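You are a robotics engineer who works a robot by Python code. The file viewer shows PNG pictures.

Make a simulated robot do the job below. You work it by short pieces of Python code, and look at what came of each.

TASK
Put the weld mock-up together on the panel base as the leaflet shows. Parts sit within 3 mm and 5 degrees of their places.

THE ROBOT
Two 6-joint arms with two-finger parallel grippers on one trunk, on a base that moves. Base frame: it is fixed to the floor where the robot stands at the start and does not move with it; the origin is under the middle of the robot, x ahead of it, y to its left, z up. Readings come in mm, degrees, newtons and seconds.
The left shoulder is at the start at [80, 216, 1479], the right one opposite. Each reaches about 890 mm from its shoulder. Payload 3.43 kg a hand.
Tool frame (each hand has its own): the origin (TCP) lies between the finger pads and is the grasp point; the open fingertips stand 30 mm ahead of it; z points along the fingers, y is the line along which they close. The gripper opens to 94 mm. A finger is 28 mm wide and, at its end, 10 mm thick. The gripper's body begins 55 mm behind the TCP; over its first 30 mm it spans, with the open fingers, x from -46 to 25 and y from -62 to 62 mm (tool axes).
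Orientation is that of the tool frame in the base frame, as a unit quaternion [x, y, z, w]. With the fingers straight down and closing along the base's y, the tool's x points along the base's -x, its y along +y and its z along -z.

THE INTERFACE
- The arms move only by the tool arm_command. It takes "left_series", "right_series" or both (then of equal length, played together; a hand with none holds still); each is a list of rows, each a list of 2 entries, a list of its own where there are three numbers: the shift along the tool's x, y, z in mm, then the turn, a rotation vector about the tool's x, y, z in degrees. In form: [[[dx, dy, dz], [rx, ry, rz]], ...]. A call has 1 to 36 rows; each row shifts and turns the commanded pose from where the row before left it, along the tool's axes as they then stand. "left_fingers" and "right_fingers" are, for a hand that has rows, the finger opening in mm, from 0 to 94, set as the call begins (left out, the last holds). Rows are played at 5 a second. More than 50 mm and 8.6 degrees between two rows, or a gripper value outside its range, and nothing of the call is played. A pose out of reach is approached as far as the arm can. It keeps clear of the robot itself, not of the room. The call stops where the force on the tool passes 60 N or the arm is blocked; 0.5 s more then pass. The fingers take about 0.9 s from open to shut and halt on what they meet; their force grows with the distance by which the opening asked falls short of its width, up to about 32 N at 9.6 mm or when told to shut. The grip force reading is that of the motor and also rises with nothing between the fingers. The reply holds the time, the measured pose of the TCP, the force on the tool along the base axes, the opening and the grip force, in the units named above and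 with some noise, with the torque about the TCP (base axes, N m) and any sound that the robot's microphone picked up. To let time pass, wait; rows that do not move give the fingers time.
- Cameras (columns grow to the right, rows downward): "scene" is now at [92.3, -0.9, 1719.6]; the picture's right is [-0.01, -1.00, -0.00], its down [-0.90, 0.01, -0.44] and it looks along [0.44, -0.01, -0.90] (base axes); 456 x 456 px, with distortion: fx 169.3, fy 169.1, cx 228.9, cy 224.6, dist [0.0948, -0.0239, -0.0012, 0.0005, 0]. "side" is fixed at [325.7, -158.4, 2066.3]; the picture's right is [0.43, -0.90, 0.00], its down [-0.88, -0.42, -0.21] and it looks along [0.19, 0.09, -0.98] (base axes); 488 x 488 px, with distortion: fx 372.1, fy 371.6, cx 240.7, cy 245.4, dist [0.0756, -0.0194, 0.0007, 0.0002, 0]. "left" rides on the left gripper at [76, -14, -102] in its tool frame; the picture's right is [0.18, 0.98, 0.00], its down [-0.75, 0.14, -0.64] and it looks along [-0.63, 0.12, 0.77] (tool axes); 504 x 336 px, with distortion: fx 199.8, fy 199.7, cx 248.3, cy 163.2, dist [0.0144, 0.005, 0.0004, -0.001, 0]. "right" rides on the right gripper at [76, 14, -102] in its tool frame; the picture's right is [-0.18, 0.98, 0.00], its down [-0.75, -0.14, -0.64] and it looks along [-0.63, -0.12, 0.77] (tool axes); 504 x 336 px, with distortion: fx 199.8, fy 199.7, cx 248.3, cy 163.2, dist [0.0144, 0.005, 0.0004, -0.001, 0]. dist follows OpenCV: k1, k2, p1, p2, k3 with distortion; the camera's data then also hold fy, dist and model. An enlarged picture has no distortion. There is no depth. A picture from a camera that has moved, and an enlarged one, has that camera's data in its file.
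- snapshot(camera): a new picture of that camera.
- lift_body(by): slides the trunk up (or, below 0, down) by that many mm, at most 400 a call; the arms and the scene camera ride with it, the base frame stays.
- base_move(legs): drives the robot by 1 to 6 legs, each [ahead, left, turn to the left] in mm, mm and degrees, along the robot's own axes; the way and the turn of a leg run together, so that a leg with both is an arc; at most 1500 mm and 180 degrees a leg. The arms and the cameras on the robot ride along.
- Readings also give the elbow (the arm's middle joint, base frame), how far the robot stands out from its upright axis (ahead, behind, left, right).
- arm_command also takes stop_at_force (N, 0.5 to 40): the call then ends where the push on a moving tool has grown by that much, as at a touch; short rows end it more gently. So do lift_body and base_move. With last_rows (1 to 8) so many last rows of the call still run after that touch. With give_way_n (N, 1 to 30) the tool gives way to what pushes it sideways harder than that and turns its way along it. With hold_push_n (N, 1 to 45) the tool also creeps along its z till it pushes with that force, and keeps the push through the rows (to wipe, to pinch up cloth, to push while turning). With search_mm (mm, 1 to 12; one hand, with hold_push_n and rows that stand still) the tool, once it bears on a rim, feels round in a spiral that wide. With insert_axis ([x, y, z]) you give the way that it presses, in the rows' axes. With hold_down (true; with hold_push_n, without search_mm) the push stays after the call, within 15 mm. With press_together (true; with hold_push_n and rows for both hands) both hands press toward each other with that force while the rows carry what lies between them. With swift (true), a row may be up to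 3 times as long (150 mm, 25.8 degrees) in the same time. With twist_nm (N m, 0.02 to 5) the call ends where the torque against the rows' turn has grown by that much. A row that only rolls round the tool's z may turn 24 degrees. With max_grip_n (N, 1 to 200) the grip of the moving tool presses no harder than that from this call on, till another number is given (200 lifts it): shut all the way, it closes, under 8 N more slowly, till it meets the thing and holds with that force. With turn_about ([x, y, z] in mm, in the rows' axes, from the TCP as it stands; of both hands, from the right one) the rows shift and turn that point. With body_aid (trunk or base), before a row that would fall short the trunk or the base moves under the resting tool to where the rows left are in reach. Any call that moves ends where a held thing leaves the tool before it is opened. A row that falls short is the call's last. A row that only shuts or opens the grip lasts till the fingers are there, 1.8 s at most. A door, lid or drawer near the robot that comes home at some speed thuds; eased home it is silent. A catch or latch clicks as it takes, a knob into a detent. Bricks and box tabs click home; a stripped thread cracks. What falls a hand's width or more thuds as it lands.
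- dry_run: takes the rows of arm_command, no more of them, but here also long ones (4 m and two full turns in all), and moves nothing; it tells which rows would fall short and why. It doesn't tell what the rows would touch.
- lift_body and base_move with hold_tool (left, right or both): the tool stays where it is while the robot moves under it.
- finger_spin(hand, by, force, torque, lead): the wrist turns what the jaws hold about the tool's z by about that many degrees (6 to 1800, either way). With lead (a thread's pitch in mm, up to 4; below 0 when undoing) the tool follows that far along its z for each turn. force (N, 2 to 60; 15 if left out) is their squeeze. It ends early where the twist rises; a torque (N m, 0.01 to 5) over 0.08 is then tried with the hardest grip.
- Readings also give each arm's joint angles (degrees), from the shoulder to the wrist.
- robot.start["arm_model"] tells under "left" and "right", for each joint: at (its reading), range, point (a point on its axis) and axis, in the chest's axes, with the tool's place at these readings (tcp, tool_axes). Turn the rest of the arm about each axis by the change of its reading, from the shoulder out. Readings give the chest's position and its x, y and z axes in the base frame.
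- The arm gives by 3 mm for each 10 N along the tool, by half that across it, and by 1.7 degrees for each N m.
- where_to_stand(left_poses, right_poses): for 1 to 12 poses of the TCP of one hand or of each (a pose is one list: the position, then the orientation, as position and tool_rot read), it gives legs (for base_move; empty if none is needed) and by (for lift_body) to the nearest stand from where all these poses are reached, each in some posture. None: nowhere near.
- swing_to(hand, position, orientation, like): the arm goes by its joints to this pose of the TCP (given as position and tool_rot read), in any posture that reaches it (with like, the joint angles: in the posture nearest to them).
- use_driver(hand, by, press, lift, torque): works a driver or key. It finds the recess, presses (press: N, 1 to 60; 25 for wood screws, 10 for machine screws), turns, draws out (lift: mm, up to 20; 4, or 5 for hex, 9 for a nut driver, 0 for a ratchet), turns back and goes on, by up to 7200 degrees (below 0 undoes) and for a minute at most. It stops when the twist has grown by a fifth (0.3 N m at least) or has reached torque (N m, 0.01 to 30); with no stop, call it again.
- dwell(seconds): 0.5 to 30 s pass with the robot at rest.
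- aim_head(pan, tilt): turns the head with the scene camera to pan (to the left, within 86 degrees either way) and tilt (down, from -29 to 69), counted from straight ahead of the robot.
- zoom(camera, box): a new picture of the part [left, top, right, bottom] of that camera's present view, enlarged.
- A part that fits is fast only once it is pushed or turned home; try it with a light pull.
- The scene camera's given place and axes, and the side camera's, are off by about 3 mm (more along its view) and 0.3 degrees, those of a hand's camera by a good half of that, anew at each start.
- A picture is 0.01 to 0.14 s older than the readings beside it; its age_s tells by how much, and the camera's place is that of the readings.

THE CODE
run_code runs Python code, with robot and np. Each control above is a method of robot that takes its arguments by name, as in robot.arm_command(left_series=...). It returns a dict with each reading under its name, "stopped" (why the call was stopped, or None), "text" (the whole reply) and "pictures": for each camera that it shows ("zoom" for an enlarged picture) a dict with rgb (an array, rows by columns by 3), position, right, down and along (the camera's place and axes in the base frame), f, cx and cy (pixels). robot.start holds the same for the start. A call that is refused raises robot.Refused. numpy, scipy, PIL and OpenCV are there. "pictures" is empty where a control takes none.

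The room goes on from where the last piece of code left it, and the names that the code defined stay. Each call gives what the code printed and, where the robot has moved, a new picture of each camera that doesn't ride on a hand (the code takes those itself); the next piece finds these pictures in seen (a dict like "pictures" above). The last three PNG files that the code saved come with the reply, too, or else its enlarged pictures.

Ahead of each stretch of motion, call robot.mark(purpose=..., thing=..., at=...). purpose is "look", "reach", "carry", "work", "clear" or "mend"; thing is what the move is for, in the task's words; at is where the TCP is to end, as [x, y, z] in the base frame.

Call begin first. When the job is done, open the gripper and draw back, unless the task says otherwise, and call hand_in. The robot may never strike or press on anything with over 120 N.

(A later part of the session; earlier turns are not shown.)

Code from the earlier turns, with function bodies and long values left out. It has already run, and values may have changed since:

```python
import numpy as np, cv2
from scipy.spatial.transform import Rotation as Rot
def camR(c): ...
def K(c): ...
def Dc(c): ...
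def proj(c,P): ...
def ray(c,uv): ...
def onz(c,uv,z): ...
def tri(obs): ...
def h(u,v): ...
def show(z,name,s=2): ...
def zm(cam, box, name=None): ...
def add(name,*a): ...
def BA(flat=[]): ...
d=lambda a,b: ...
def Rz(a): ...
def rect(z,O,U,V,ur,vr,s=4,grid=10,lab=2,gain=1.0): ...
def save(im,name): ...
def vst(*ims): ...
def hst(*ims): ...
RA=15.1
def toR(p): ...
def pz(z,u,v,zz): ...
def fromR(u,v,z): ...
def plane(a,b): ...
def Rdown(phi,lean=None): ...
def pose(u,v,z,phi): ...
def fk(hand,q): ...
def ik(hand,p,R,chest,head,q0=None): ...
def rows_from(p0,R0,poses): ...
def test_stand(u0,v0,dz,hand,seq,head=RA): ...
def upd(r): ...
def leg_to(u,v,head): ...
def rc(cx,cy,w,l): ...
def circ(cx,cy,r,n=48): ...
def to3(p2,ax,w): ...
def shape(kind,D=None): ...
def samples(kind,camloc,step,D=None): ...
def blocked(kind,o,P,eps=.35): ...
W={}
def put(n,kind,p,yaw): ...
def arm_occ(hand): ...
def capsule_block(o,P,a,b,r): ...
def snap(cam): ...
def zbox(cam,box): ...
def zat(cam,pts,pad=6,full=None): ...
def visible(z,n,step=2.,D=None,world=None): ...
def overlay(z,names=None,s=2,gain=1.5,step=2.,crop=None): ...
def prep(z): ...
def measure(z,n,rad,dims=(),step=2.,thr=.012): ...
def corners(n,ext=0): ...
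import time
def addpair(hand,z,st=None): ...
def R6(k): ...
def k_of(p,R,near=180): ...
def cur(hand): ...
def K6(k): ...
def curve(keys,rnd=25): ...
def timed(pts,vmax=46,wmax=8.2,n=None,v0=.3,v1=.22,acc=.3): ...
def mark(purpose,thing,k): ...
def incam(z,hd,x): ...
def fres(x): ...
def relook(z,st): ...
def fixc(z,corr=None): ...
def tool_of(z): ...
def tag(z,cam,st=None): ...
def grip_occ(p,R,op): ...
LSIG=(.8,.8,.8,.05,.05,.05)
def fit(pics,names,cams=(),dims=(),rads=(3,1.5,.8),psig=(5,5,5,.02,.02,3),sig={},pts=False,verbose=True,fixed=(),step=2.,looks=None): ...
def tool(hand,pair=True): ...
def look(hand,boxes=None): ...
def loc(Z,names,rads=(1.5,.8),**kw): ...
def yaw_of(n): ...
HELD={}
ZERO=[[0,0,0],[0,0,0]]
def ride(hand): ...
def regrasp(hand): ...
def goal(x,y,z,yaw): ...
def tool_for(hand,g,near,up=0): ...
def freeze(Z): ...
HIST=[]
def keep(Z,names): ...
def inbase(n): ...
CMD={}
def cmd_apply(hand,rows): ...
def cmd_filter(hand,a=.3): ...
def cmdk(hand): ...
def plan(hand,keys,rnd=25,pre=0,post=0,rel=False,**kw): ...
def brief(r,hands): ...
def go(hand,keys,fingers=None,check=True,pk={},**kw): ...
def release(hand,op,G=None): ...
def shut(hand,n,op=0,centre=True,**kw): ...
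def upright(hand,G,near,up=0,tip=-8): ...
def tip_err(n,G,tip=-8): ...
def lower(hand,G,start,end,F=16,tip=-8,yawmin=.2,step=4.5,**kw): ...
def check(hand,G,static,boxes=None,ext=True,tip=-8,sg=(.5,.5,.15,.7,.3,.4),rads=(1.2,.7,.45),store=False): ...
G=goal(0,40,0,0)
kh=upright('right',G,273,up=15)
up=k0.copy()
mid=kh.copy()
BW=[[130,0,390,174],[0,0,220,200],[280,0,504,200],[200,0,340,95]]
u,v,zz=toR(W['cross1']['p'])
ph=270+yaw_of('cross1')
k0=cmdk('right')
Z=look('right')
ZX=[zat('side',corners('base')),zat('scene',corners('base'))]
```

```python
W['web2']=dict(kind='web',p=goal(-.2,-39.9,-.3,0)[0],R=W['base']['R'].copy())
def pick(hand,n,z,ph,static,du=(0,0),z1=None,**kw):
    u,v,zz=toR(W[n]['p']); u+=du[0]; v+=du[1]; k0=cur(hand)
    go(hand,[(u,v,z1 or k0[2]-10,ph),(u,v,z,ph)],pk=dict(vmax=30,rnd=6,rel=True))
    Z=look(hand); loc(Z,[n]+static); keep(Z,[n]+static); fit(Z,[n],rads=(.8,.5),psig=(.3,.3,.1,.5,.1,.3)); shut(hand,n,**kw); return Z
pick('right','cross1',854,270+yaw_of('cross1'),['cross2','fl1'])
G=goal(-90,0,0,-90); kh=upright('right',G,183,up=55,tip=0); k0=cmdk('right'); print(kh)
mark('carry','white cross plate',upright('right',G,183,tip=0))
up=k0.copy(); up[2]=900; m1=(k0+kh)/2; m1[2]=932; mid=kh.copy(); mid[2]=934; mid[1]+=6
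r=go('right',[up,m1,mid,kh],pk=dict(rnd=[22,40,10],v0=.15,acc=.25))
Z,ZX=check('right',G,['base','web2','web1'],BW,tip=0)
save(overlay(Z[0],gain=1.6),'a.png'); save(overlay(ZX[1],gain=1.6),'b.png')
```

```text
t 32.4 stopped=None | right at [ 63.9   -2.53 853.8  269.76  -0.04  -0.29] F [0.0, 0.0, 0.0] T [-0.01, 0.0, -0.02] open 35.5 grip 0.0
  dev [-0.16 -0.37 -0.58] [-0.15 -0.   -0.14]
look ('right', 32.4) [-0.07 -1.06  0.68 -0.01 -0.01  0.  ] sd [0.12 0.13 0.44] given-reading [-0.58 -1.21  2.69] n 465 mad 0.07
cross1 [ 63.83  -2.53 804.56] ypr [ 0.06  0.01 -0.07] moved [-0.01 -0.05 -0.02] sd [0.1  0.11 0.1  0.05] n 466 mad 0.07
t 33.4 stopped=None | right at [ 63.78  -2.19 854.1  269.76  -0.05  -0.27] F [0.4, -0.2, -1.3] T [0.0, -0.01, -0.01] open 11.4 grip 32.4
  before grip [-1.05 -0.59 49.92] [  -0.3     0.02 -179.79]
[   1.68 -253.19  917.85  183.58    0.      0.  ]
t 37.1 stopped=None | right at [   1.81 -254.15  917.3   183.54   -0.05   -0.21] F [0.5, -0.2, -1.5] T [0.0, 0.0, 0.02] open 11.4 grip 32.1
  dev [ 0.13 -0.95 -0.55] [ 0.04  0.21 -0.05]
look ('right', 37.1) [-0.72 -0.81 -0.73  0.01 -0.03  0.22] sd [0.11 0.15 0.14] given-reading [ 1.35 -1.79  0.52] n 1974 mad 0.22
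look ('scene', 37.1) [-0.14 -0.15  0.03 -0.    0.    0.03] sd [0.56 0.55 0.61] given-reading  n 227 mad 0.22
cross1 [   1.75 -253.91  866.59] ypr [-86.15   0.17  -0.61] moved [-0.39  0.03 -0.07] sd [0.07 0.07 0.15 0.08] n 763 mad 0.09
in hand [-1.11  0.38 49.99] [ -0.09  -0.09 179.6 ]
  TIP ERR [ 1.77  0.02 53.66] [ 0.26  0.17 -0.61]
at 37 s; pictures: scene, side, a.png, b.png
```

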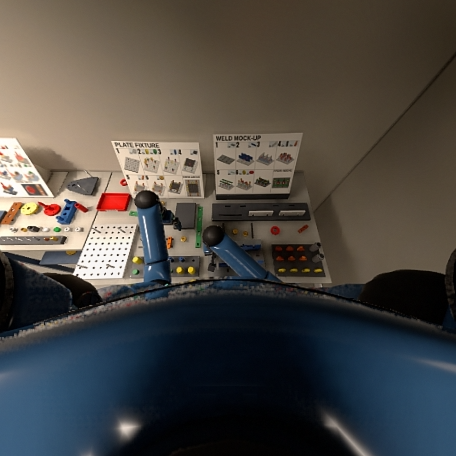

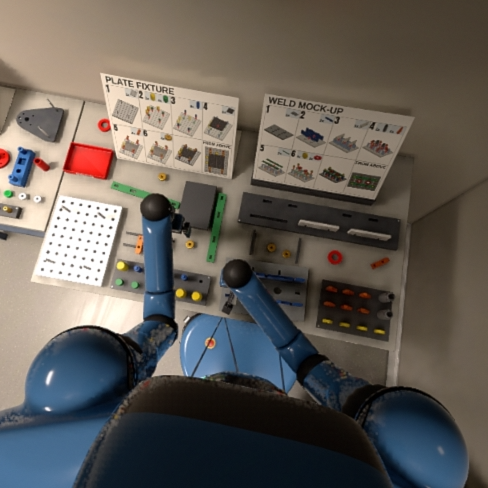

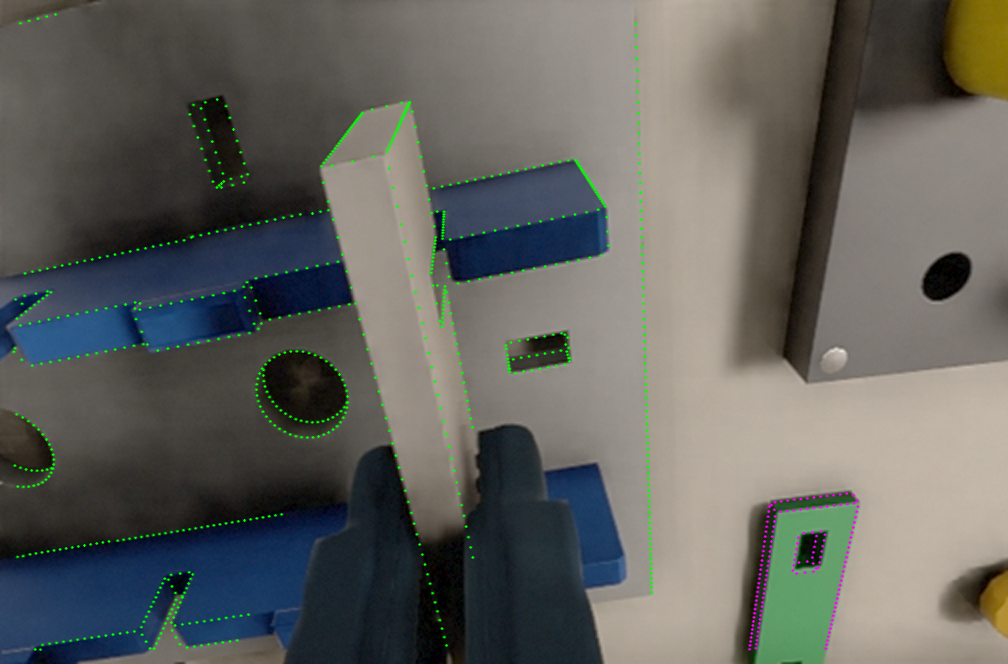

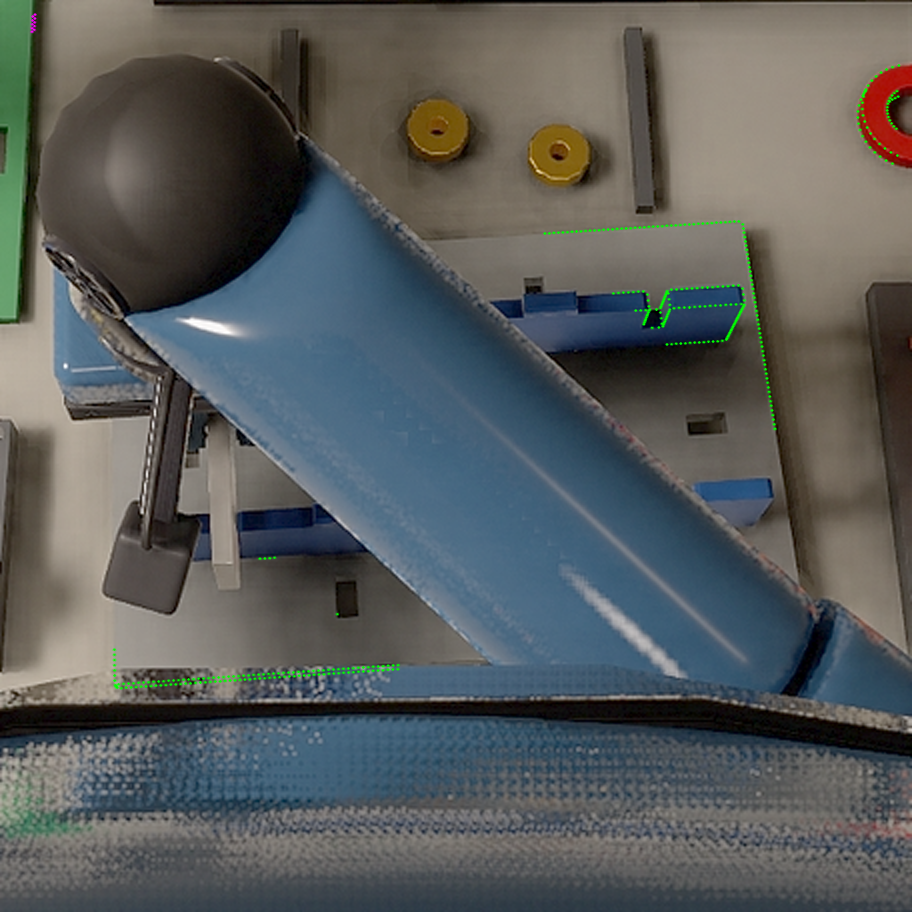

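```python
keep(Z+ZX,['base','web1','web2'])
t0=time.time()
HB=[z for z in HIST if 'base' in z['names']]
for z in HB: z['names0']=z['names']; z['names']=[n for n in z['names'] if n in('base','web1','web2') and (n=='base' or z['world'][n] is W[n])]
MS=fit(HB,None,cams=['right','side','scene'],dims=['webH','holeR'],rads=(.8,.6),looks=LSIG,psig=(1,1,1,.1,.1,.5),step=3,sig={'web1':(.5,.5,.5,1,.1,.3),'web2':(.5,.5,.5,1,.1,.3)})
for z in HB: z['names']=z['names0']
print(time.time()-t0, inbase('web1'),inbase('web2'))
G=goal(-90.2,0,0,-90)
Z,ZX=check('right',G,['base','web2','web1'],BW,tip=0)
save(overlay(Z[0],gain=1.6),'a.png')
```

```text
base [  91.47 -246.64  813.12] ypr [ 3.48  0.01 -0.09] moved [ 0.03 -0.12  0.21] sd [0.28 0.27 0.39 0.07] n 6643 mad 0.14
web1 [  88.75 -206.54  813.12] ypr [3.54 0.   0.44] moved [-0.03  0.06  0.19] sd [0.32 0.28 0.36 0.11] n 488 mad 0.20
web2 [  93.59 -286.23  812.39] ypr [ 3.3  -0.07 -0.13] moved [-0.15  0.12 -0.23] sd [0.28 0.27 0.36 0.08] n 522 mad 0.11
right [ 0.03  0.11 -0.08  0.03  0.04 -0.04] [0.3  0.32 0.37 0.06 0.06 0.07]
side [ 1.05  2.05  4.42 -0.14 -0.1  -0.12] [2.22 2.15 0.66 0.1  0.1  0.08]
scene [ 0.41  4.18  8.31 -0.15 -0.29 -0.1 ] [1.71 1.61 0.72 0.1  0.11 0.08]
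look ('scene', 0.0) [-0.24 -0.08  0.07 -0.    0.   -0.  ] sd [0.61 0.63 0.68] given-reading  n 1367 mad 0.14
look ('right', 0.0) [ 0.31  0.28 -0.24 -0.   -0.    0.01] sd [0.49 0.44 0.46] given-reading [-0.01 -1.09  1.9 ] n 482 mad 0.13
look ('scene', 3.4) [ 0.03  0.05  0.02  0.01 -0.01 -0.  ] sd [0.61 0.61 0.66] given-reading  n 560 mad 0.15
look ('right', 6.8) [-0.24 -0.1   0.22  0.    0.01  0.  ] sd [0.66 0.57 0.56] given-reading [-0.49 -3.17  2.28] n 95 mad 0.22
look ('scene', 8.8) [-0.01  0.03 -0.13  0.    0.    0.01] sd [0.61 0.61 0.69] given-reading  n 484 mad 0.15
look ('right', 10.2) [ 0.01 -0.04 -0.15 -0.   -0.    0.  ] sd [0.79 0.72 0.58] given-reading [ 0.42 -2.17  1.14] n 28 mad 1.27
look ('right', 14.9) [-0.81  0.24  0.65  0.    0.   -0.08] sd [0.36 0.37 0.35] given-reading [-1.04 -0.02 -0.28] n 517 mad 0.12
look ('scene', 14.9) [ 0.    0.03 -0.2  -0.    0.    0.01] sd [0.61 0.61 0.66] given-reading  n 146 mad 0.16
look ('right', 26.8) [ 0.7   0.32  0.72  0.   -0.01  0.03] sd [0.35 0.35 0.33] given-reading [ 0.37 -0.29  1.65] n 447 mad 0.14
look ('scene', 26.8) [ 0.01  0.01 -0.11 -0.    0.    0.01] sd [0.61 0.61 0.74] given-reading  n 168 mad 0.20
look ('right', 31.3) [-0.07 -0.53 -0.39 -0.01 -0.    0.02] sd [0.51 0.45 0.52] given-reading [-0.58 -2.2   0.58] n 154 mad 0.15
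look ('right', 37.1) [ 0.1  -0.58 -0.38  0.    0.    0.03] sd [0.43 0.38 0.37] given-reading [ 1.35 -1.79  0.52] n 1325 mad 0.16
look ('scene', 37.1) [ 0.01 -0.05  0.03  0.01  0.   -0.  ] sd [0.61 0.6  0.66] given-reading  n 155 mad 0.13
{'webH': (49.82, 0.42), 'holeR': (12.72, 0.03)}
3.972443103790283 (array([-0.29, 40.19,  0.06]), array([ 0.06, -0.01,  0.53])) (array([ -0.29, -39.65,  -0.8 ]), array([-0.18, -0.08, -0.04]))
look ('right', 37.1) [ 0.1  -0.61 -0.38  0.01  0.    0.03] sd [0.1  0.13 0.13] given-reading [ 1.35 -1.79  0.52] n 1845 mad 0.16
look ('scene', 37.1) [ 0.01 -0.06  0.02  0.01 -0.   -0.  ] sd [0.57 0.55 0.62] given-reading  n 223 mad 0.13
cross1 [   1.77 -253.32  866.87] ypr [-86.29   0.12  -0.59] moved [-0.   -0.22 -0.07] sd [0.07 0.07 0.15 0.08] n 761 mad 0.09
in hand [-0.89  0.4  50.06] [ -0.14  -0.08 179.63]
  TIP ERR [ 1.3   0.25 53.72] [ 0.23  0.21 -0.58]
at 37 s; pictures: a.png
```

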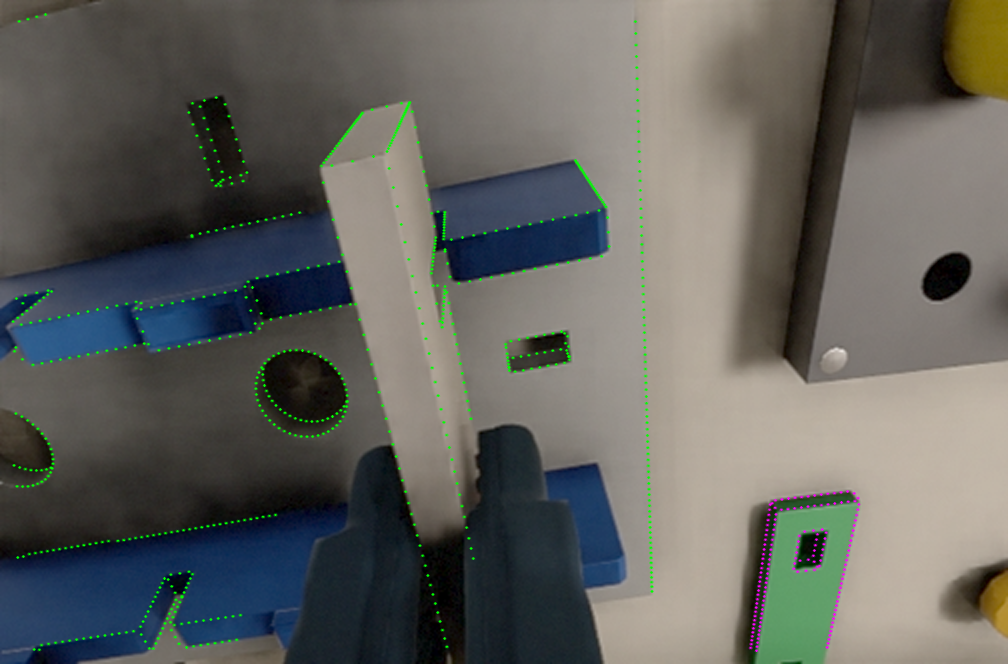

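```python
r=lower('right',G,52,-2,F=14,tip=0,step=4.9)
Z,ZX=check('right',G,['base','web2','web1'],BW,tip=0)
save(overlay(Z[0],gain=1.6),'a.png')
```

```text
t 39.9 stopped=None | right at [   1.56 -252.01  863.1   183.13    0.09   -0.15] F [-1.9, -0.5, 5.5] T [-0.12, 0.17, 0.06] open 11.4 grip 31.8
  tip err by reading [-0.92 -0.4  -0.1 ] [-0.21  0.08 -0.51]
look ('right', 39.9) [-0.22  0.12  0.15 -0.08  0.04 -0.01] sd [0.07 0.09 0.1 ] given-reading [-1.36 -1.72  0.95] n 1159 mad 0.17
look ('scene', 39.9) [ 0.03  0.2  -0.01  0.   -0.    0.01] sd [0.58 0.55 0.7 ] given-reading  n 298 mad 0.14
cross1 [   1.13 -251.46  813.12] ypr [-86.72   0.07  -0.4 ] moved [ 0.27  0.   -0.07] sd [0.08 0.09 0.15 0.09] n 704 mad 0.10
in hand [-0.87  0.13 50.13] [ -0.16  -0.22 179.69]
  TIP ERR [-0.68 -0.27 -0.02] [-0.2   0.16 -0.39]
at 40 s; pictures: scene, side, a.png
```

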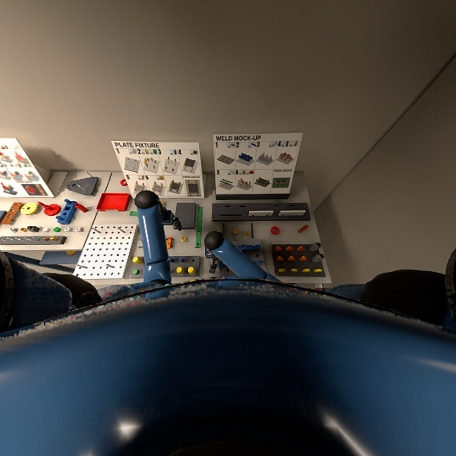

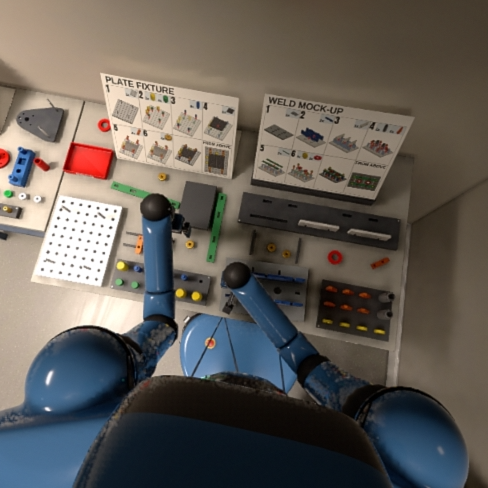

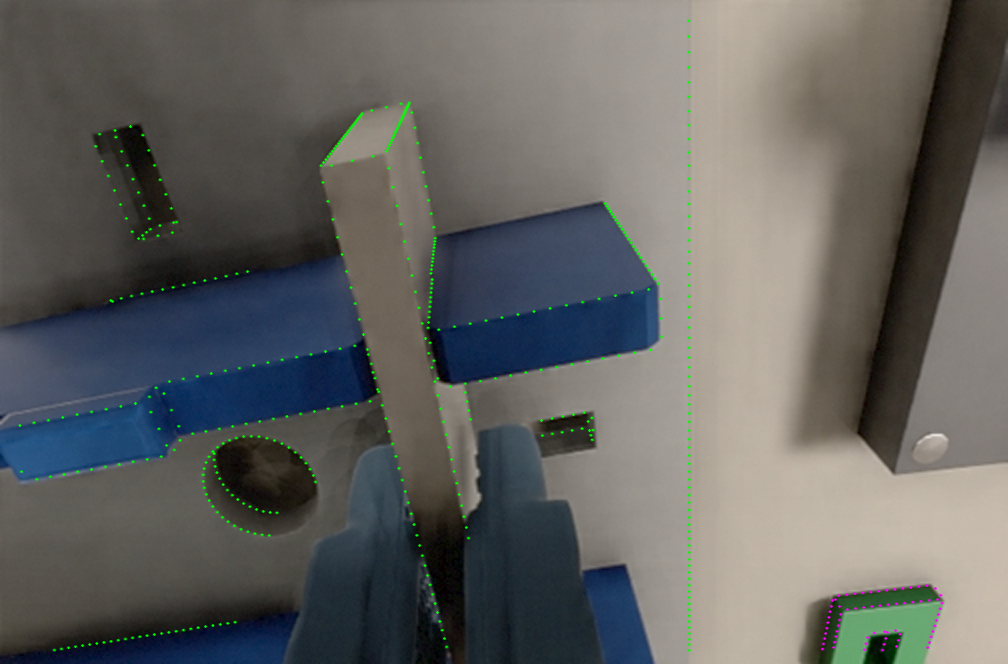

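```python
def fetch_cross(n,x,static,placed,prev):
    global G,Z,ZX
    mark('clear','white cross plate',cur('right')); release('right',36,prev)
    u,v,zz=toR(W[n]['p']); ph=270+yaw_of(n); k0=cmdk('right')
    mark('reach','white cross plate',(u,v,854))
    go('right',[(k0[0],k0[1],914,k0[3]),(u-4,v-6,912,ph),(u,v,888,ph)],pk=dict(rnd=[12,14]))
    Z=look('right'); loc(Z,[n]+static); keep(Z,[n]+static)
    pick('right',n,854,ph,static)
    G=goal(x,0,0,-90); kh=upright('right',G,183,up=55,tip=0); k0=cmdk('right')
    mark('carry','white cross plate',upright('right',G,183,tip=0))
    up=k0.copy(); up[2]=920; m1=(k0+kh)/2; m1[2]=934; mid=kh.copy(); mid[2]=934; mid[1]+=5; mid[0]+=4
    go('right',[up,m1,mid,kh],pk=dict(rnd=[12,40,10],v0=.15,acc=.25))
    Z,ZX=check('right',G,['base','web2','web1']+placed,BW,tip=0)
    save(overlay(Z[0],gain=1.6),'a.png')
fetch_cross('cross2',-.25,['ring1'],['cross1'],G)
```

```text
t 41.1 stopped=None | right at [   1.42 -251.76  862.8   183.14    0.09   -0.14] F [0.1, -0.9, 0.6] T [0.0, 0.01, 0.02] open 35.4 grip 0.1
t 44.6 stopped=None | right at [235.16  -2.34 885.6  270.2   -0.08   0.02] F [0.8, 0.1, 0.7] T [0.02, -0.02, 0.02] open 35.4 grip 0.0
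  dev [ 1.18 -0.09 -2.4 ] [0.02 0.08 0.13]
look ('right', 44.6) [ 0.13  0.03  1.16  0.03  0.   -0.03] sd [0.13 0.15 0.2 ] given-reading [-0.85 -1.16  2.51] n 567 mad 0.09
t 45.6 stopped=None | right at [233.96  -1.81 854.1  270.15  -0.06   0.01] F [-0.5, -0.4, 0.4] T [0.01, 0.01, 0.01] open 35.4 grip 0.2
  dev [ 0.76  0.52 -0.42] [0.03 0.14 0.15]
look ('right', 45.6) [ 0.11  0.08 -0.06  0.05 -0.01 -0.05] sd [0.11 0.12 0.17] given-reading [-0.09 -1.19  0.28] n 492 mad 0.10
cross2 [233.85  -2.16 804.56] ypr [0.04 0.01 0.04] moved [-0.13  0.09 -0.03] sd [0.1  0.11 0.1  0.06] n 456 mad 0.09
t 46.6 stopped=None | right at [233.51  -2.31 853.5  270.18  -0.    -0.  ] F [0.2, 0.4, 0.6] T [0.01, -0.01, 0.02] open 11.5 grip 32.1
  before grip [ 0.03  0.52 49.48] [   0.07    0.09 -179.99]
t 50.4 stopped=None | right at [  91.37 -247.34  916.9   183.45   -0.05   -0.  ] F [-0.8, 0.4, -0.5] T [0.01, -0.02, 0.01] open 11.5 grip 32.0
  dev [ 0.15 -0.72 -0.71] [ 0.05  0.01 -0.03]
look ('right', 50.4) [ 0.58  1.32 -0.37 -0.11 -0.04 -0.07] sd [0.1  0.13 0.09] given-reading [ 0.49 -0.76  1.17] n 2369 mad 0.23
look ('scene', 50.4) [ 0.1   0.43 -0.47 -0.01  0.01  0.03] sd [0.54 0.54 0.71] given-reading  n 629 mad 0.29
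cross2 [  90.55 -246.36  866.96] ypr [-86.45   0.02   0.21] moved [ 0.2   0.06 -0.08] sd [0.08 0.07 0.15 0.08] n 762 mad 0.10
in hand [-0.02 -0.21 49.57] [  -0.17    0.04 -179.9 ]
  TIP ERR [-0.26 -0.67 53.84] [0.07 0.11 0.22]
at 50 s; pictures: scene, side, a.png
```

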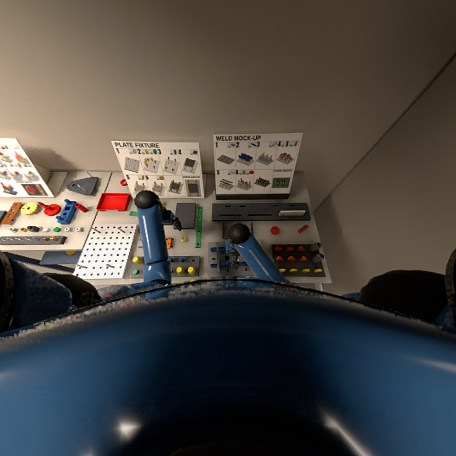

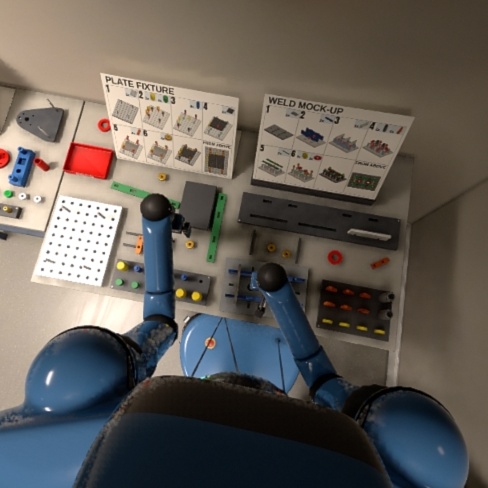

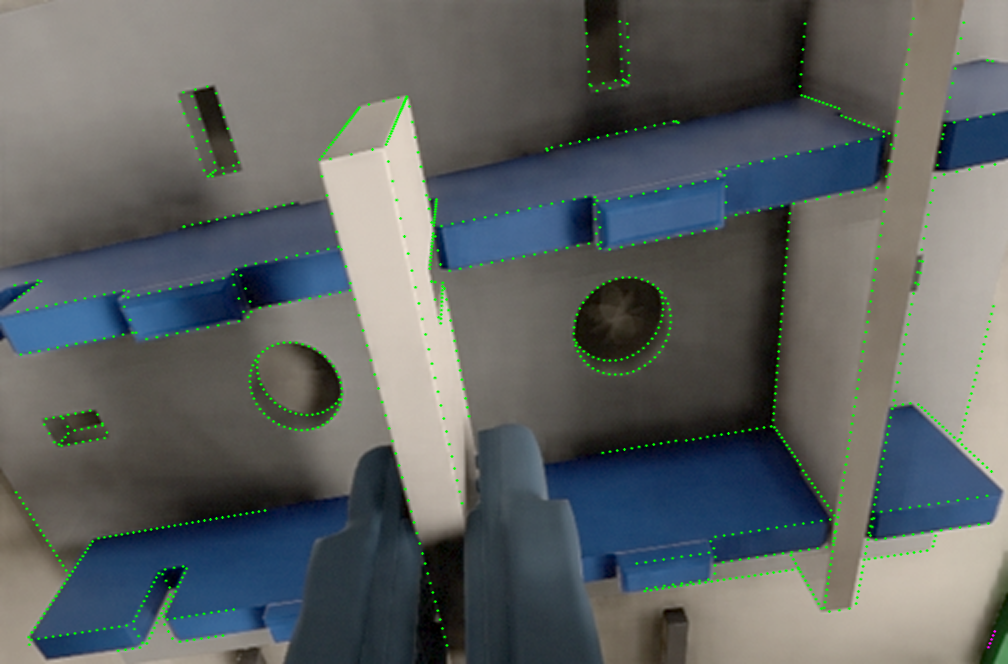

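```python
MS=fit(Z+ZX,['base','web1','web2','cross1'],fixed=['base'],looks=LSIG,rads=(1.2,.7,.5),psig=(.3,.3,.3,1,.1,.2)); [print(n,inbase(n)) for n in('web1','web2','cross1')]
ride('right'); print(tip_err('cross2',G,0))
r=lower('right',G,52,-2,F=14,tip=0,step=4.9)
Z,ZX=check('right',G,['base','web2','web1','cross1'],BW,tip=0)
save(overlay(Z[0],gain=1.6),'a.png')
```

```text
web1 [  89.24 -206.32  812.93] ypr [3.43 0.   0.29] moved [ 0.5   0.22 -0.19] sd [0.1  0.09 0.16 0.04] n 775 mad 0.16
web2 [  93.97 -286.33  812.62] ypr [ 3.46 -0.06 -0.09] moved [ 0.38 -0.09  0.23] sd [0.11 0.09 0.21 0.03] n 949 mad 0.13
cross1 [   0.97 -252.15  813.18] ypr [-86.65  -0.13  -1.03] moved [-0.47 -0.03  0.04] sd [0.1  0.08 0.19 0.06] n 665 mad 0.18
look ('right', 50.4) [ 0.43  0.84  0.04  0.01 -0.04 -0.  ] sd [0.15 0.15 0.12] given-reading [ 0.49 -0.76  1.17] n 2432 mad 0.14
look ('scene', 50.4) [ 0.01  0.12  0.05  0.01  0.01 -0.  ] sd [0.54 0.54 0.7 ] given-reading  n 551 mad 0.17
web1 (array([ 0.22, 40.38, -0.13]), array([-0.05, -0.01,  0.38]))
web2 (array([  0.08, -39.76,  -0.57]), array([-0.02, -0.07, -0.01]))
cross1 (array([-90.67,  -0.  ,   0.04]), array([-90.13,  -0.04,  -1.02]))
(array([ 0.01, -0.36, 54.25]), array([0.13, 0.14, 0.11]))
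t 53.3 stopped=None | right at [  90.12 -247.    862.9   183.54   -0.09    0.  ] F [0.0, -0.6, 4.2] T [-0.04, 0.0, -0.01] open 11.5 grip 32.0
  tip err by reading [ 0.19 -0.92  0.21] [0.23 0.14 0.11]
look ('right', 53.3) [ 0.82 -0.71 -0.2  -0.   -0.02 -0.08] sd [0.06 0.08 0.06] given-reading [-0.06 -1.63  1.02] n 1548 mad 0.16
look ('scene', 53.3) [ 0.11 -0.08  0.09  0.01  0.01 -0.02] sd [0.53 0.53 0.66] given-reading  n 549 mad 0.18
cross2 [  91.2  -246.03  813.07] ypr [-86.28   0.26   0.29] moved [-0.02  0.25 -0.07] sd [0.11 0.08 0.15 0.08] n 687 mad 0.08
in hand [-0.27 -0.2  49.64] [  -0.25   -0.16 -179.72]
  TIP ERR [-0.63  0.02 -0.06] [0.24 0.35 0.3 ]
at 53 s; pictures: scene, side, a.png
```

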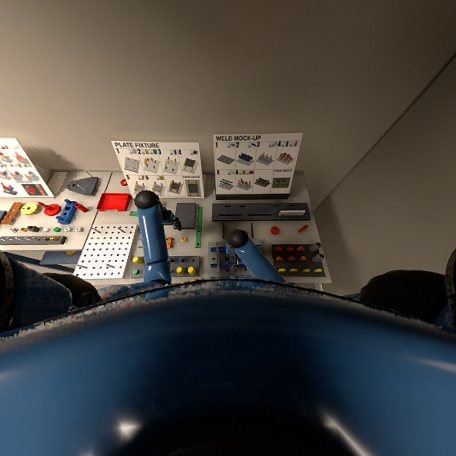

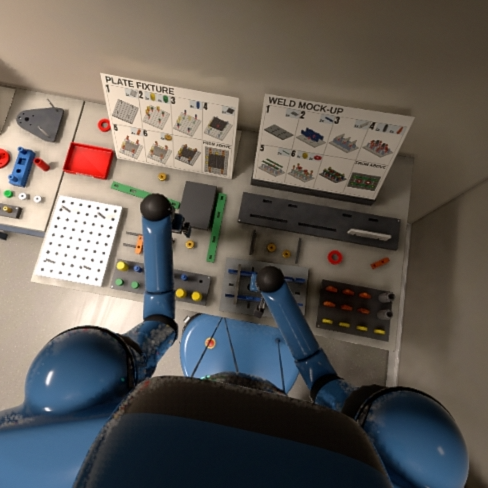

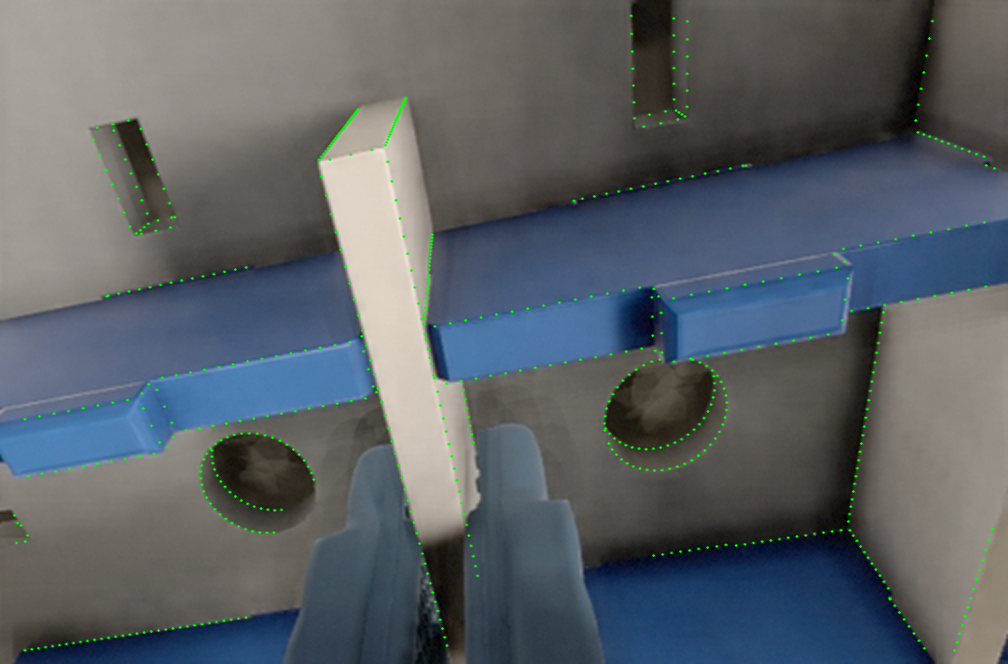

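```python
fetch_cross('cross3',90,['ring1'],['cross1','cross2'],G)
```

```text
t 55.0 stopped=None | right at [  90.07 -246.79  862.6   183.53   -0.07    0.  ] F [0.0, -0.2, 0.0] T [-0.01, 0.0, 0.0] open 35.6 grip 0.1
t 58.4 stopped=None | right at [402.5   -2.13 888.1  269.8   -0.09  -0.14] F [0.2, 0.6, -0.5] T [0.01, 0.02, 0.01] open 35.6 grip 0.1
  dev [-1.62 -0.17  0.1 ] [-0.14  0.09 -0.25]
look ('right', 58.4) [ 1.09 -0.35  0.27 -0.01  0.    0.04] sd [0.13 0.14 0.21] given-reading [ 0.59 -1.87  1.38] n 704 mad 0.11
t 59.5 stopped=None | right at [403.4   -1.85 853.6  270.29  -0.03   0.35] F [0.0, 0.2, -0.5] T [0.0, -0.02, 0.02] open 35.6 grip 0.1
  dev [-1.26  0.87 -0.06] [0.25 0.08 0.1 ]
look ('right', 59.5) [ 0.84 -0.74  0.58 -0.03 -0.01  0.05] sd [0.11 0.16 0.22] given-reading [ 0.63 -3.3   1.42] n 479 mad 0.14
cross3 [403.72  -1.83 804.45] ypr [ 0.04 -0.03  0.17] moved [-0.39  0.12 -0.02] sd [0.1  0.11 0.1  0.06] n 457 mad 0.11
t 60.3 stopped=None | right at [403.36  -1.63 853.2  270.28  -0.02   0.38] F [-0.1, 0.3, -1.3] T [0.04, -0.02, -0.05] open 11.3 grip 32.1
  before grip [-0.62  0.91 49.72] [  0.3    0.03 179.81]
t 63.9 stopped=None | right at [ 180.92 -241.36  916.8   183.51    0.23    0.01] F [-0.2, 0.3, 0.0] T [-0.03, 0.02, -0.02] open 11.3 grip 32.0
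  dev [-0.42  0.43 -1.03] [-0.22 -0.02  0.03]
look ('right', 63.9) [ 0.3  -0.53 -0.55  0.01  0.    0.04] sd [0.1  0.1  0.09] given-reading [-1.08 -1.06  1.4 ] n 2113 mad 0.18
look ('scene', 63.9) [ 0.04 -0.09  0.11  0.    0.01 -0.02] sd [0.52 0.53 0.55] given-reading  n 1209 mad 0.16
cross3 [ 180.32 -240.67  866.45] ypr [-86.36  -0.23  -1.15] moved [-1.16  0.12 -0.07] sd [0.08 0.07 0.15 0.08] n 791 mad 0.11
in hand [-0.81  1.15 49.79] [ -0.09   0.   178.86]
  TIP ERR [-0.48 -0.96 53.35] [ 0.16 -0.14 -1.13]
at 64 s; pictures: scene, side, a.png
```

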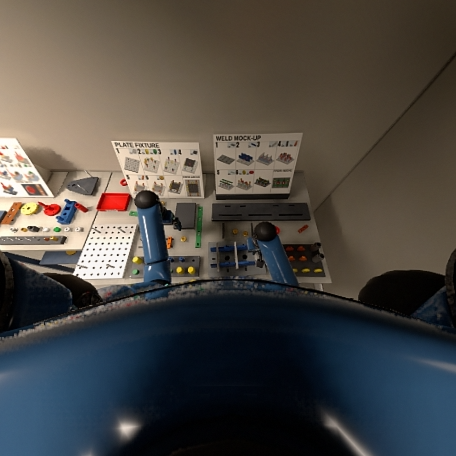

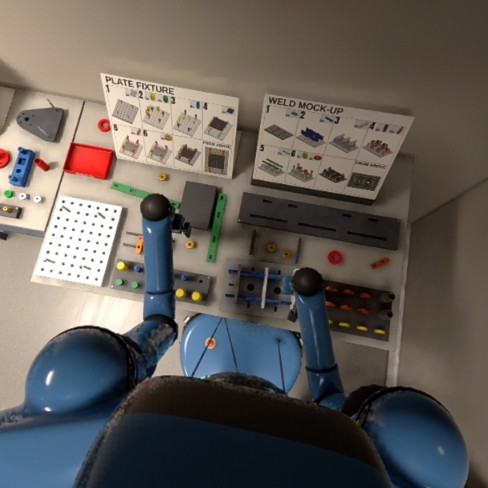

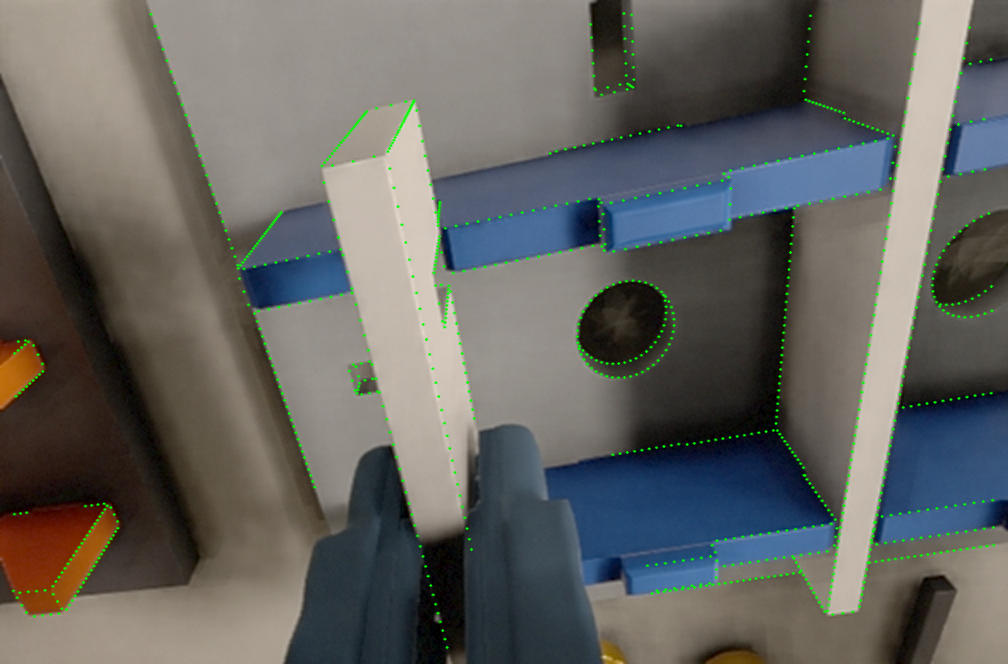

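```python
r=lower('right',G,52,-2.3,F=14,tip=18,step=4.9)
Z,ZX=check('right',G,['base','web2','web1','cross1','cross2'],BW,tip=0)
save(overlay(Z[0],gain=1.6),'a.png')
```

```text
t 66.7 stopped=None | right at [ 181.1  -241.1   862.9   183.55    0.05   -0.09] F [-1.0, 2.2, 2.1] T [0.09, -0.13, -0.02] open 11.3 grip 32.3
  tip err by reading [-0.84 -1.05  0.  ] [ 0.16  0.03 -1.22]
look ('right', 66.7) [-0.42 -0.6   0.15 -0.1  -0.04  0.02] sd [0.07 0.07 0.06] given-reading [-1.45 -1.34  2.41] n 1228 mad 0.18
look ('scene', 66.7) [ 0.05  0.33 -0.33 -0.    0.   -0.  ] sd [0.52 0.53 0.56] given-reading  n 1179 mad 0.21
cross3 [ 180.66 -240.85  813.18] ypr [-86.24   0.    -1.1 ] moved [ 0.26  0.12 -0.07] sd [0.09 0.08 0.15 0.07] n 725 mad 0.09
in hand [-0.91  0.88 49.87] [ -0.19  -0.05 178.88]
  TIP ERR [-0.37 -0.63  0.08] [ 0.28  0.09 -1.08]
at 67 s; pictures: scene, side, a.png
```

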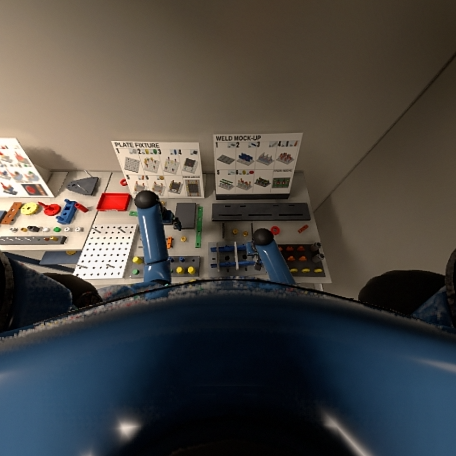

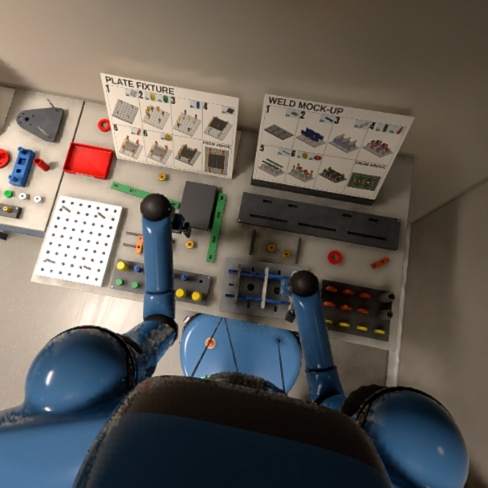

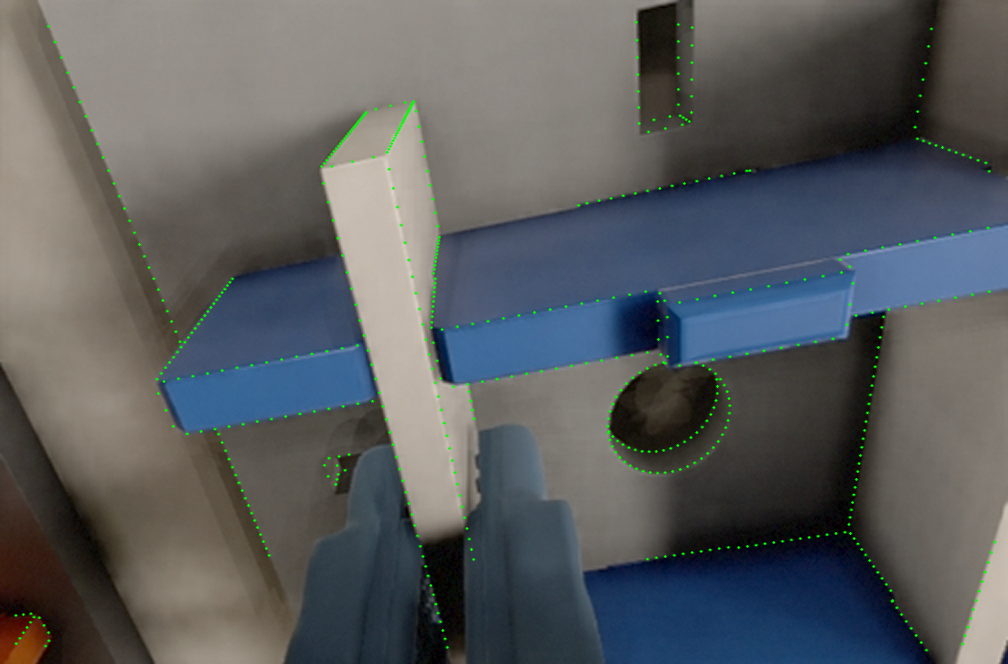

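```python
mark('clear','white cross plate',cur('right')); release('right',36,G)
u,v,zz=toR(W['pipe1']['p']); k0=cmdk('right')
mark('reach','pipe',(u,v,881))
go('right',[(k0[0],k0[1],915,k0[3]),(u-60,v,930,182),(u,v,930,182),(u,v,915,182)],fingers=48,pk=dict(rnd=[12,30,12]))
RK=['pipe1','pipe2','gus1','gus2','gus3','gus4','gus5','gus6','lug1','lug2','lug3','lug4']
Z=look('right'); loc(Z,['pipe2','gus2','gus3','gus5','gus6','ring1']); keep(Z,RK+['ring1'])
fit(Z,['pipe1'],rads=(1.5,.8,.5),psig=(1,1,.3,.3,.3,.3)); print(cur('right'))
save(overlay(Z[0]),'a.png')
```

```text
t 68.3 stopped=None | right at [ 181.03 -240.98  862.6   183.56    0.03   -0.01] F [0.0, 0.3, 0.3] T [0.0, 0.03, 0.01] open 35.4 grip 0.2
t 71.0 stopped=None | right at [ 480.36 -258.25  915.    182.07   -0.25   -0.1 ] F [0.2, 0.2, 0.1] T [0.04, -0.01, 0.0] open 48.5 grip 0.1
  dev [ 0.81 -1.17  0.  ] [0.25 0.11 0.07]
look ('right', 71.0) [ 1.01 -0.01  0.99  0.09 -0.04 -0.05] sd [0.13 0.14 0.15] given-reading [ 0.72 -1.04  2.81] n 976 mad 0.21
pipe1 [ 479.57 -257.34  816.19] ypr [74.9   0.04 -0.04] moved [ 0.02 -0.26  0.12] sd [0.2  0.11 0.25 0.01] n 633 mad 0.10
[ 480.63 -257.28  915.99  182.02   -0.32   -0.17]
at 71 s; pictures: scene, side, a.png
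```

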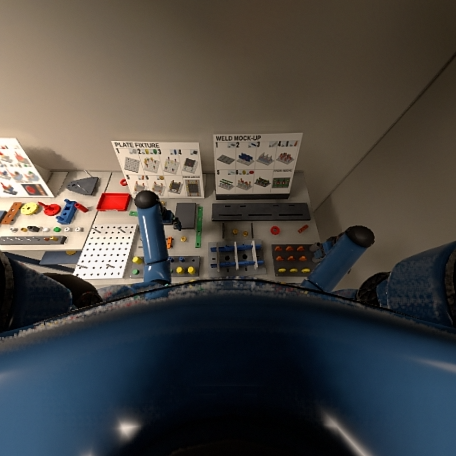

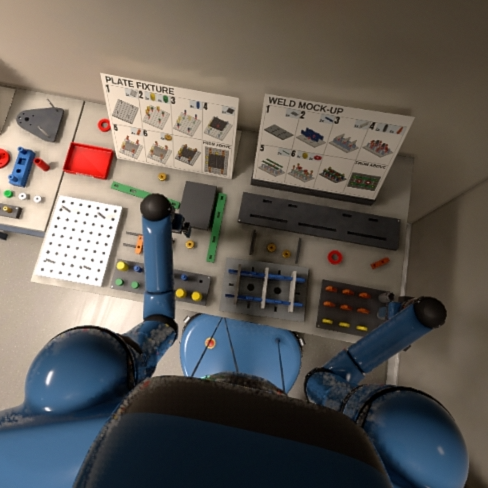

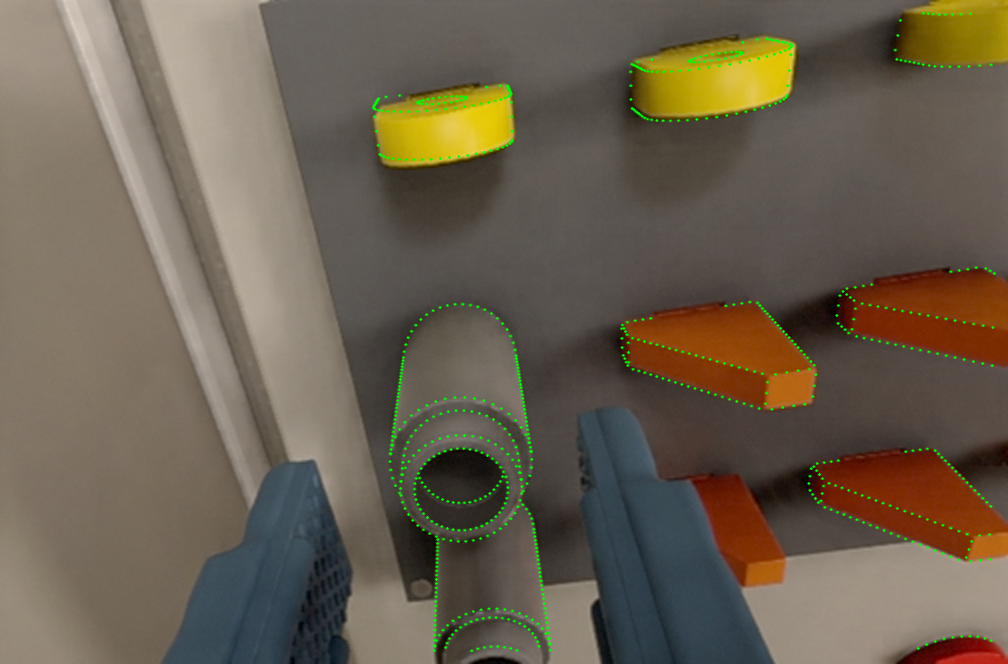

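```python
ASM=['base','web1','web2','cross1','cross2','cross3']
def carry_pipe(n,x,static):
    global G,Z,ZX
    W[n]=dict(W[n],R=Rz(RA+182))
    pick('right',n,881,182,static)
    G=goal(x,0,0,-90); kh=upright('right',G,183,up=17); k0=cmdk('right')
    mark('carry','pipe',upright('right',G,183))
    up=k0.copy(); up[2]=951; mid=kh.copy(); mid[2]=951
    go('right',[up,mid,kh],pk=dict(rnd=[25,10],v0=.15,acc=.25))
    Z,ZX=check('right',G,ASM,BW,sg=(.7,.5,.15,.7,.7,.01))
    save(overlay(Z[0],gain=1.8),'a.png')
carry_pipe('pipe1',-45,['pipe2','gus2','gus3','gus5','gus6'])
```

```text
t 72.2 stopped=None | right at [ 478.86 -258.06  879.1   182.02    0.28    0.19] F [0.2, 0.1, -0.4] T [0.01, 0.02, -0.01] open 48.5 grip 0.0
  dev [ 0.04 -0.42 -0.91] [-0.04 -0.05  0.02]
look ('right', 72.2) [ 0.4  -0.7   0.43  0.03 -0.03 -0.08] sd [0.12 0.11 0.11] given-reading [-0.23 -1.77  2.07] n 1163 mad 0.15
pipe1 [ 479.55 -257.35  816.21] ypr [-88.    -0.01  -0.03] moved [-0.02 -0.01  0.02] sd [0.12 0.09 0.09 0.01] n 630 mad 0.10
t 73.2 stopped=None | right at [ 478.86 -258.06  879.4   182.02    0.29    0.2 ] F [-0.1, 0.1, 1.0] T [0.04, 0.04, -0.04] open 28.8 grip 32.3
  before grip [-0.77  0.25 63.32] [ -0.05  -0.24 179.81]
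t 76.8 stopped=None | right at [  46.89 -249.84  891.2   183.54    0.      0.26] F [0.7, -0.3, -0.1] T [0.01, 0.0, -0.04] open 28.8 grip 31.5
  dev [ 0.28  0.35 -2.25] [ 0.01 -0.25  0.06]
look ('right', 76.8) [-0.36 -0.17  1.65 -0.08  0.02  0.  ] sd [0.07 0.08 0.06] given-reading [-1.17 -1.7   2.46] n 2503 mad 0.18
look ('scene', 76.8) [-0.17  0.3   0.6   0.    0.   -0.  ] sd [0.52 0.54 0.44] given-reading  n 299 mad 0.16
pipe1 [  47.28 -249.59  829.5 ] ypr [-86.45  -0.28  -0.29] moved [ 0.01 -0.09 -0.03] sd [0.18 0.08 0.14 0.01] n 349 mad 0.12
in hand [-0.68 -0.   63.35] [ -0.     0.23 179.38]
  TIP ERR [ 0.31  0.67 16.36] [ 0.07 -0.19 -0.28]
at 77 s; pictures: scene, side, a.png
```

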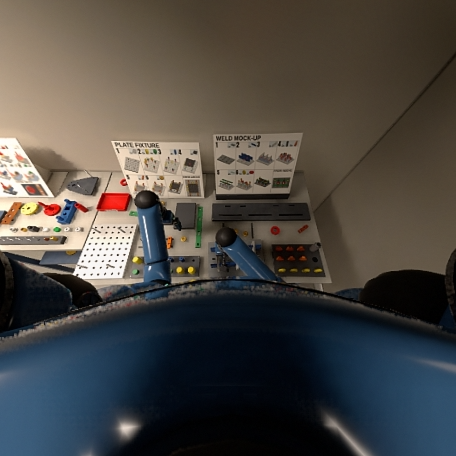

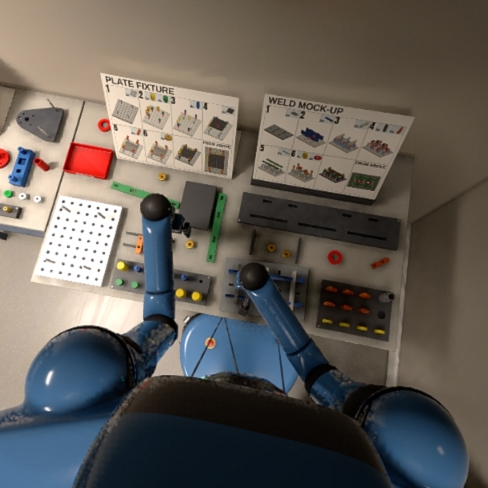

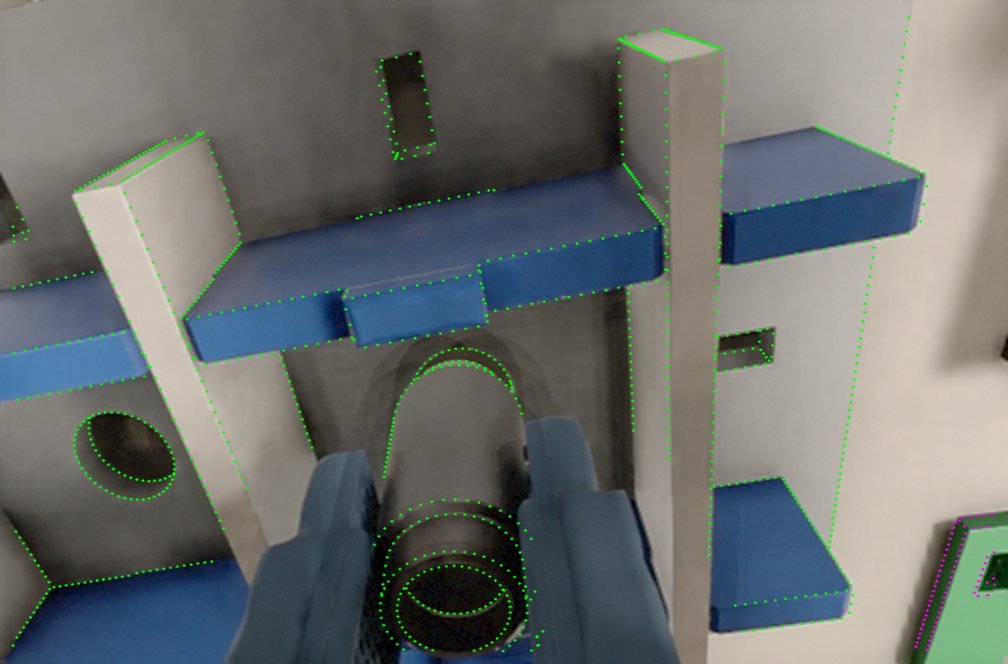

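```python
keep(Z+ZX,ASM)
r=lower('right',G,12,-2.5,F=14)
Z,ZX=check('right',G,ASM,BW,sg=(.7,.5,.15,.7,.7,.01))
save(overlay(Z[0],gain=1.8),'a.png')
```

```text
t 78.2 stopped=None | right at [  48.18 -249.67  878.    183.59   -0.04    0.28] F [-0.2, -0.9, 9.1] T [-0.09, 0.1, 0.0] open 28.8 grip 32.4
  tip err by reading [-0.31  1.87  1.52] [ 0.11 -0.1  -0.33]
look ('right', 78.2) [-0.52  1.12  0.04  0.05  0.08  0.05] sd [0.07 0.08 0.06] given-reading [-1.    1.64  1.72] n 2002 mad 0.23
look ('scene', 78.2) [-0.02  0.22  0.27  0.    0.    0.02] sd [0.51 0.53 0.42] given-reading  n 364 mad 0.16
pipe1 [  46.82 -249.36  814.65] ypr [-86.36  -0.48  -0.47] moved [-0.33 -0.15 -0.04] sd [0.14 0.09 0.14 0.01] n 443 mad 0.13
in hand [-0.56  0.34 63.4 ] [ -0.01   0.46 179.32]
  TIP ERR [0.06 0.2  1.51] [ 0.16 -0.39 -0.45]
at 78 s; pictures: scene, side, a.png
```

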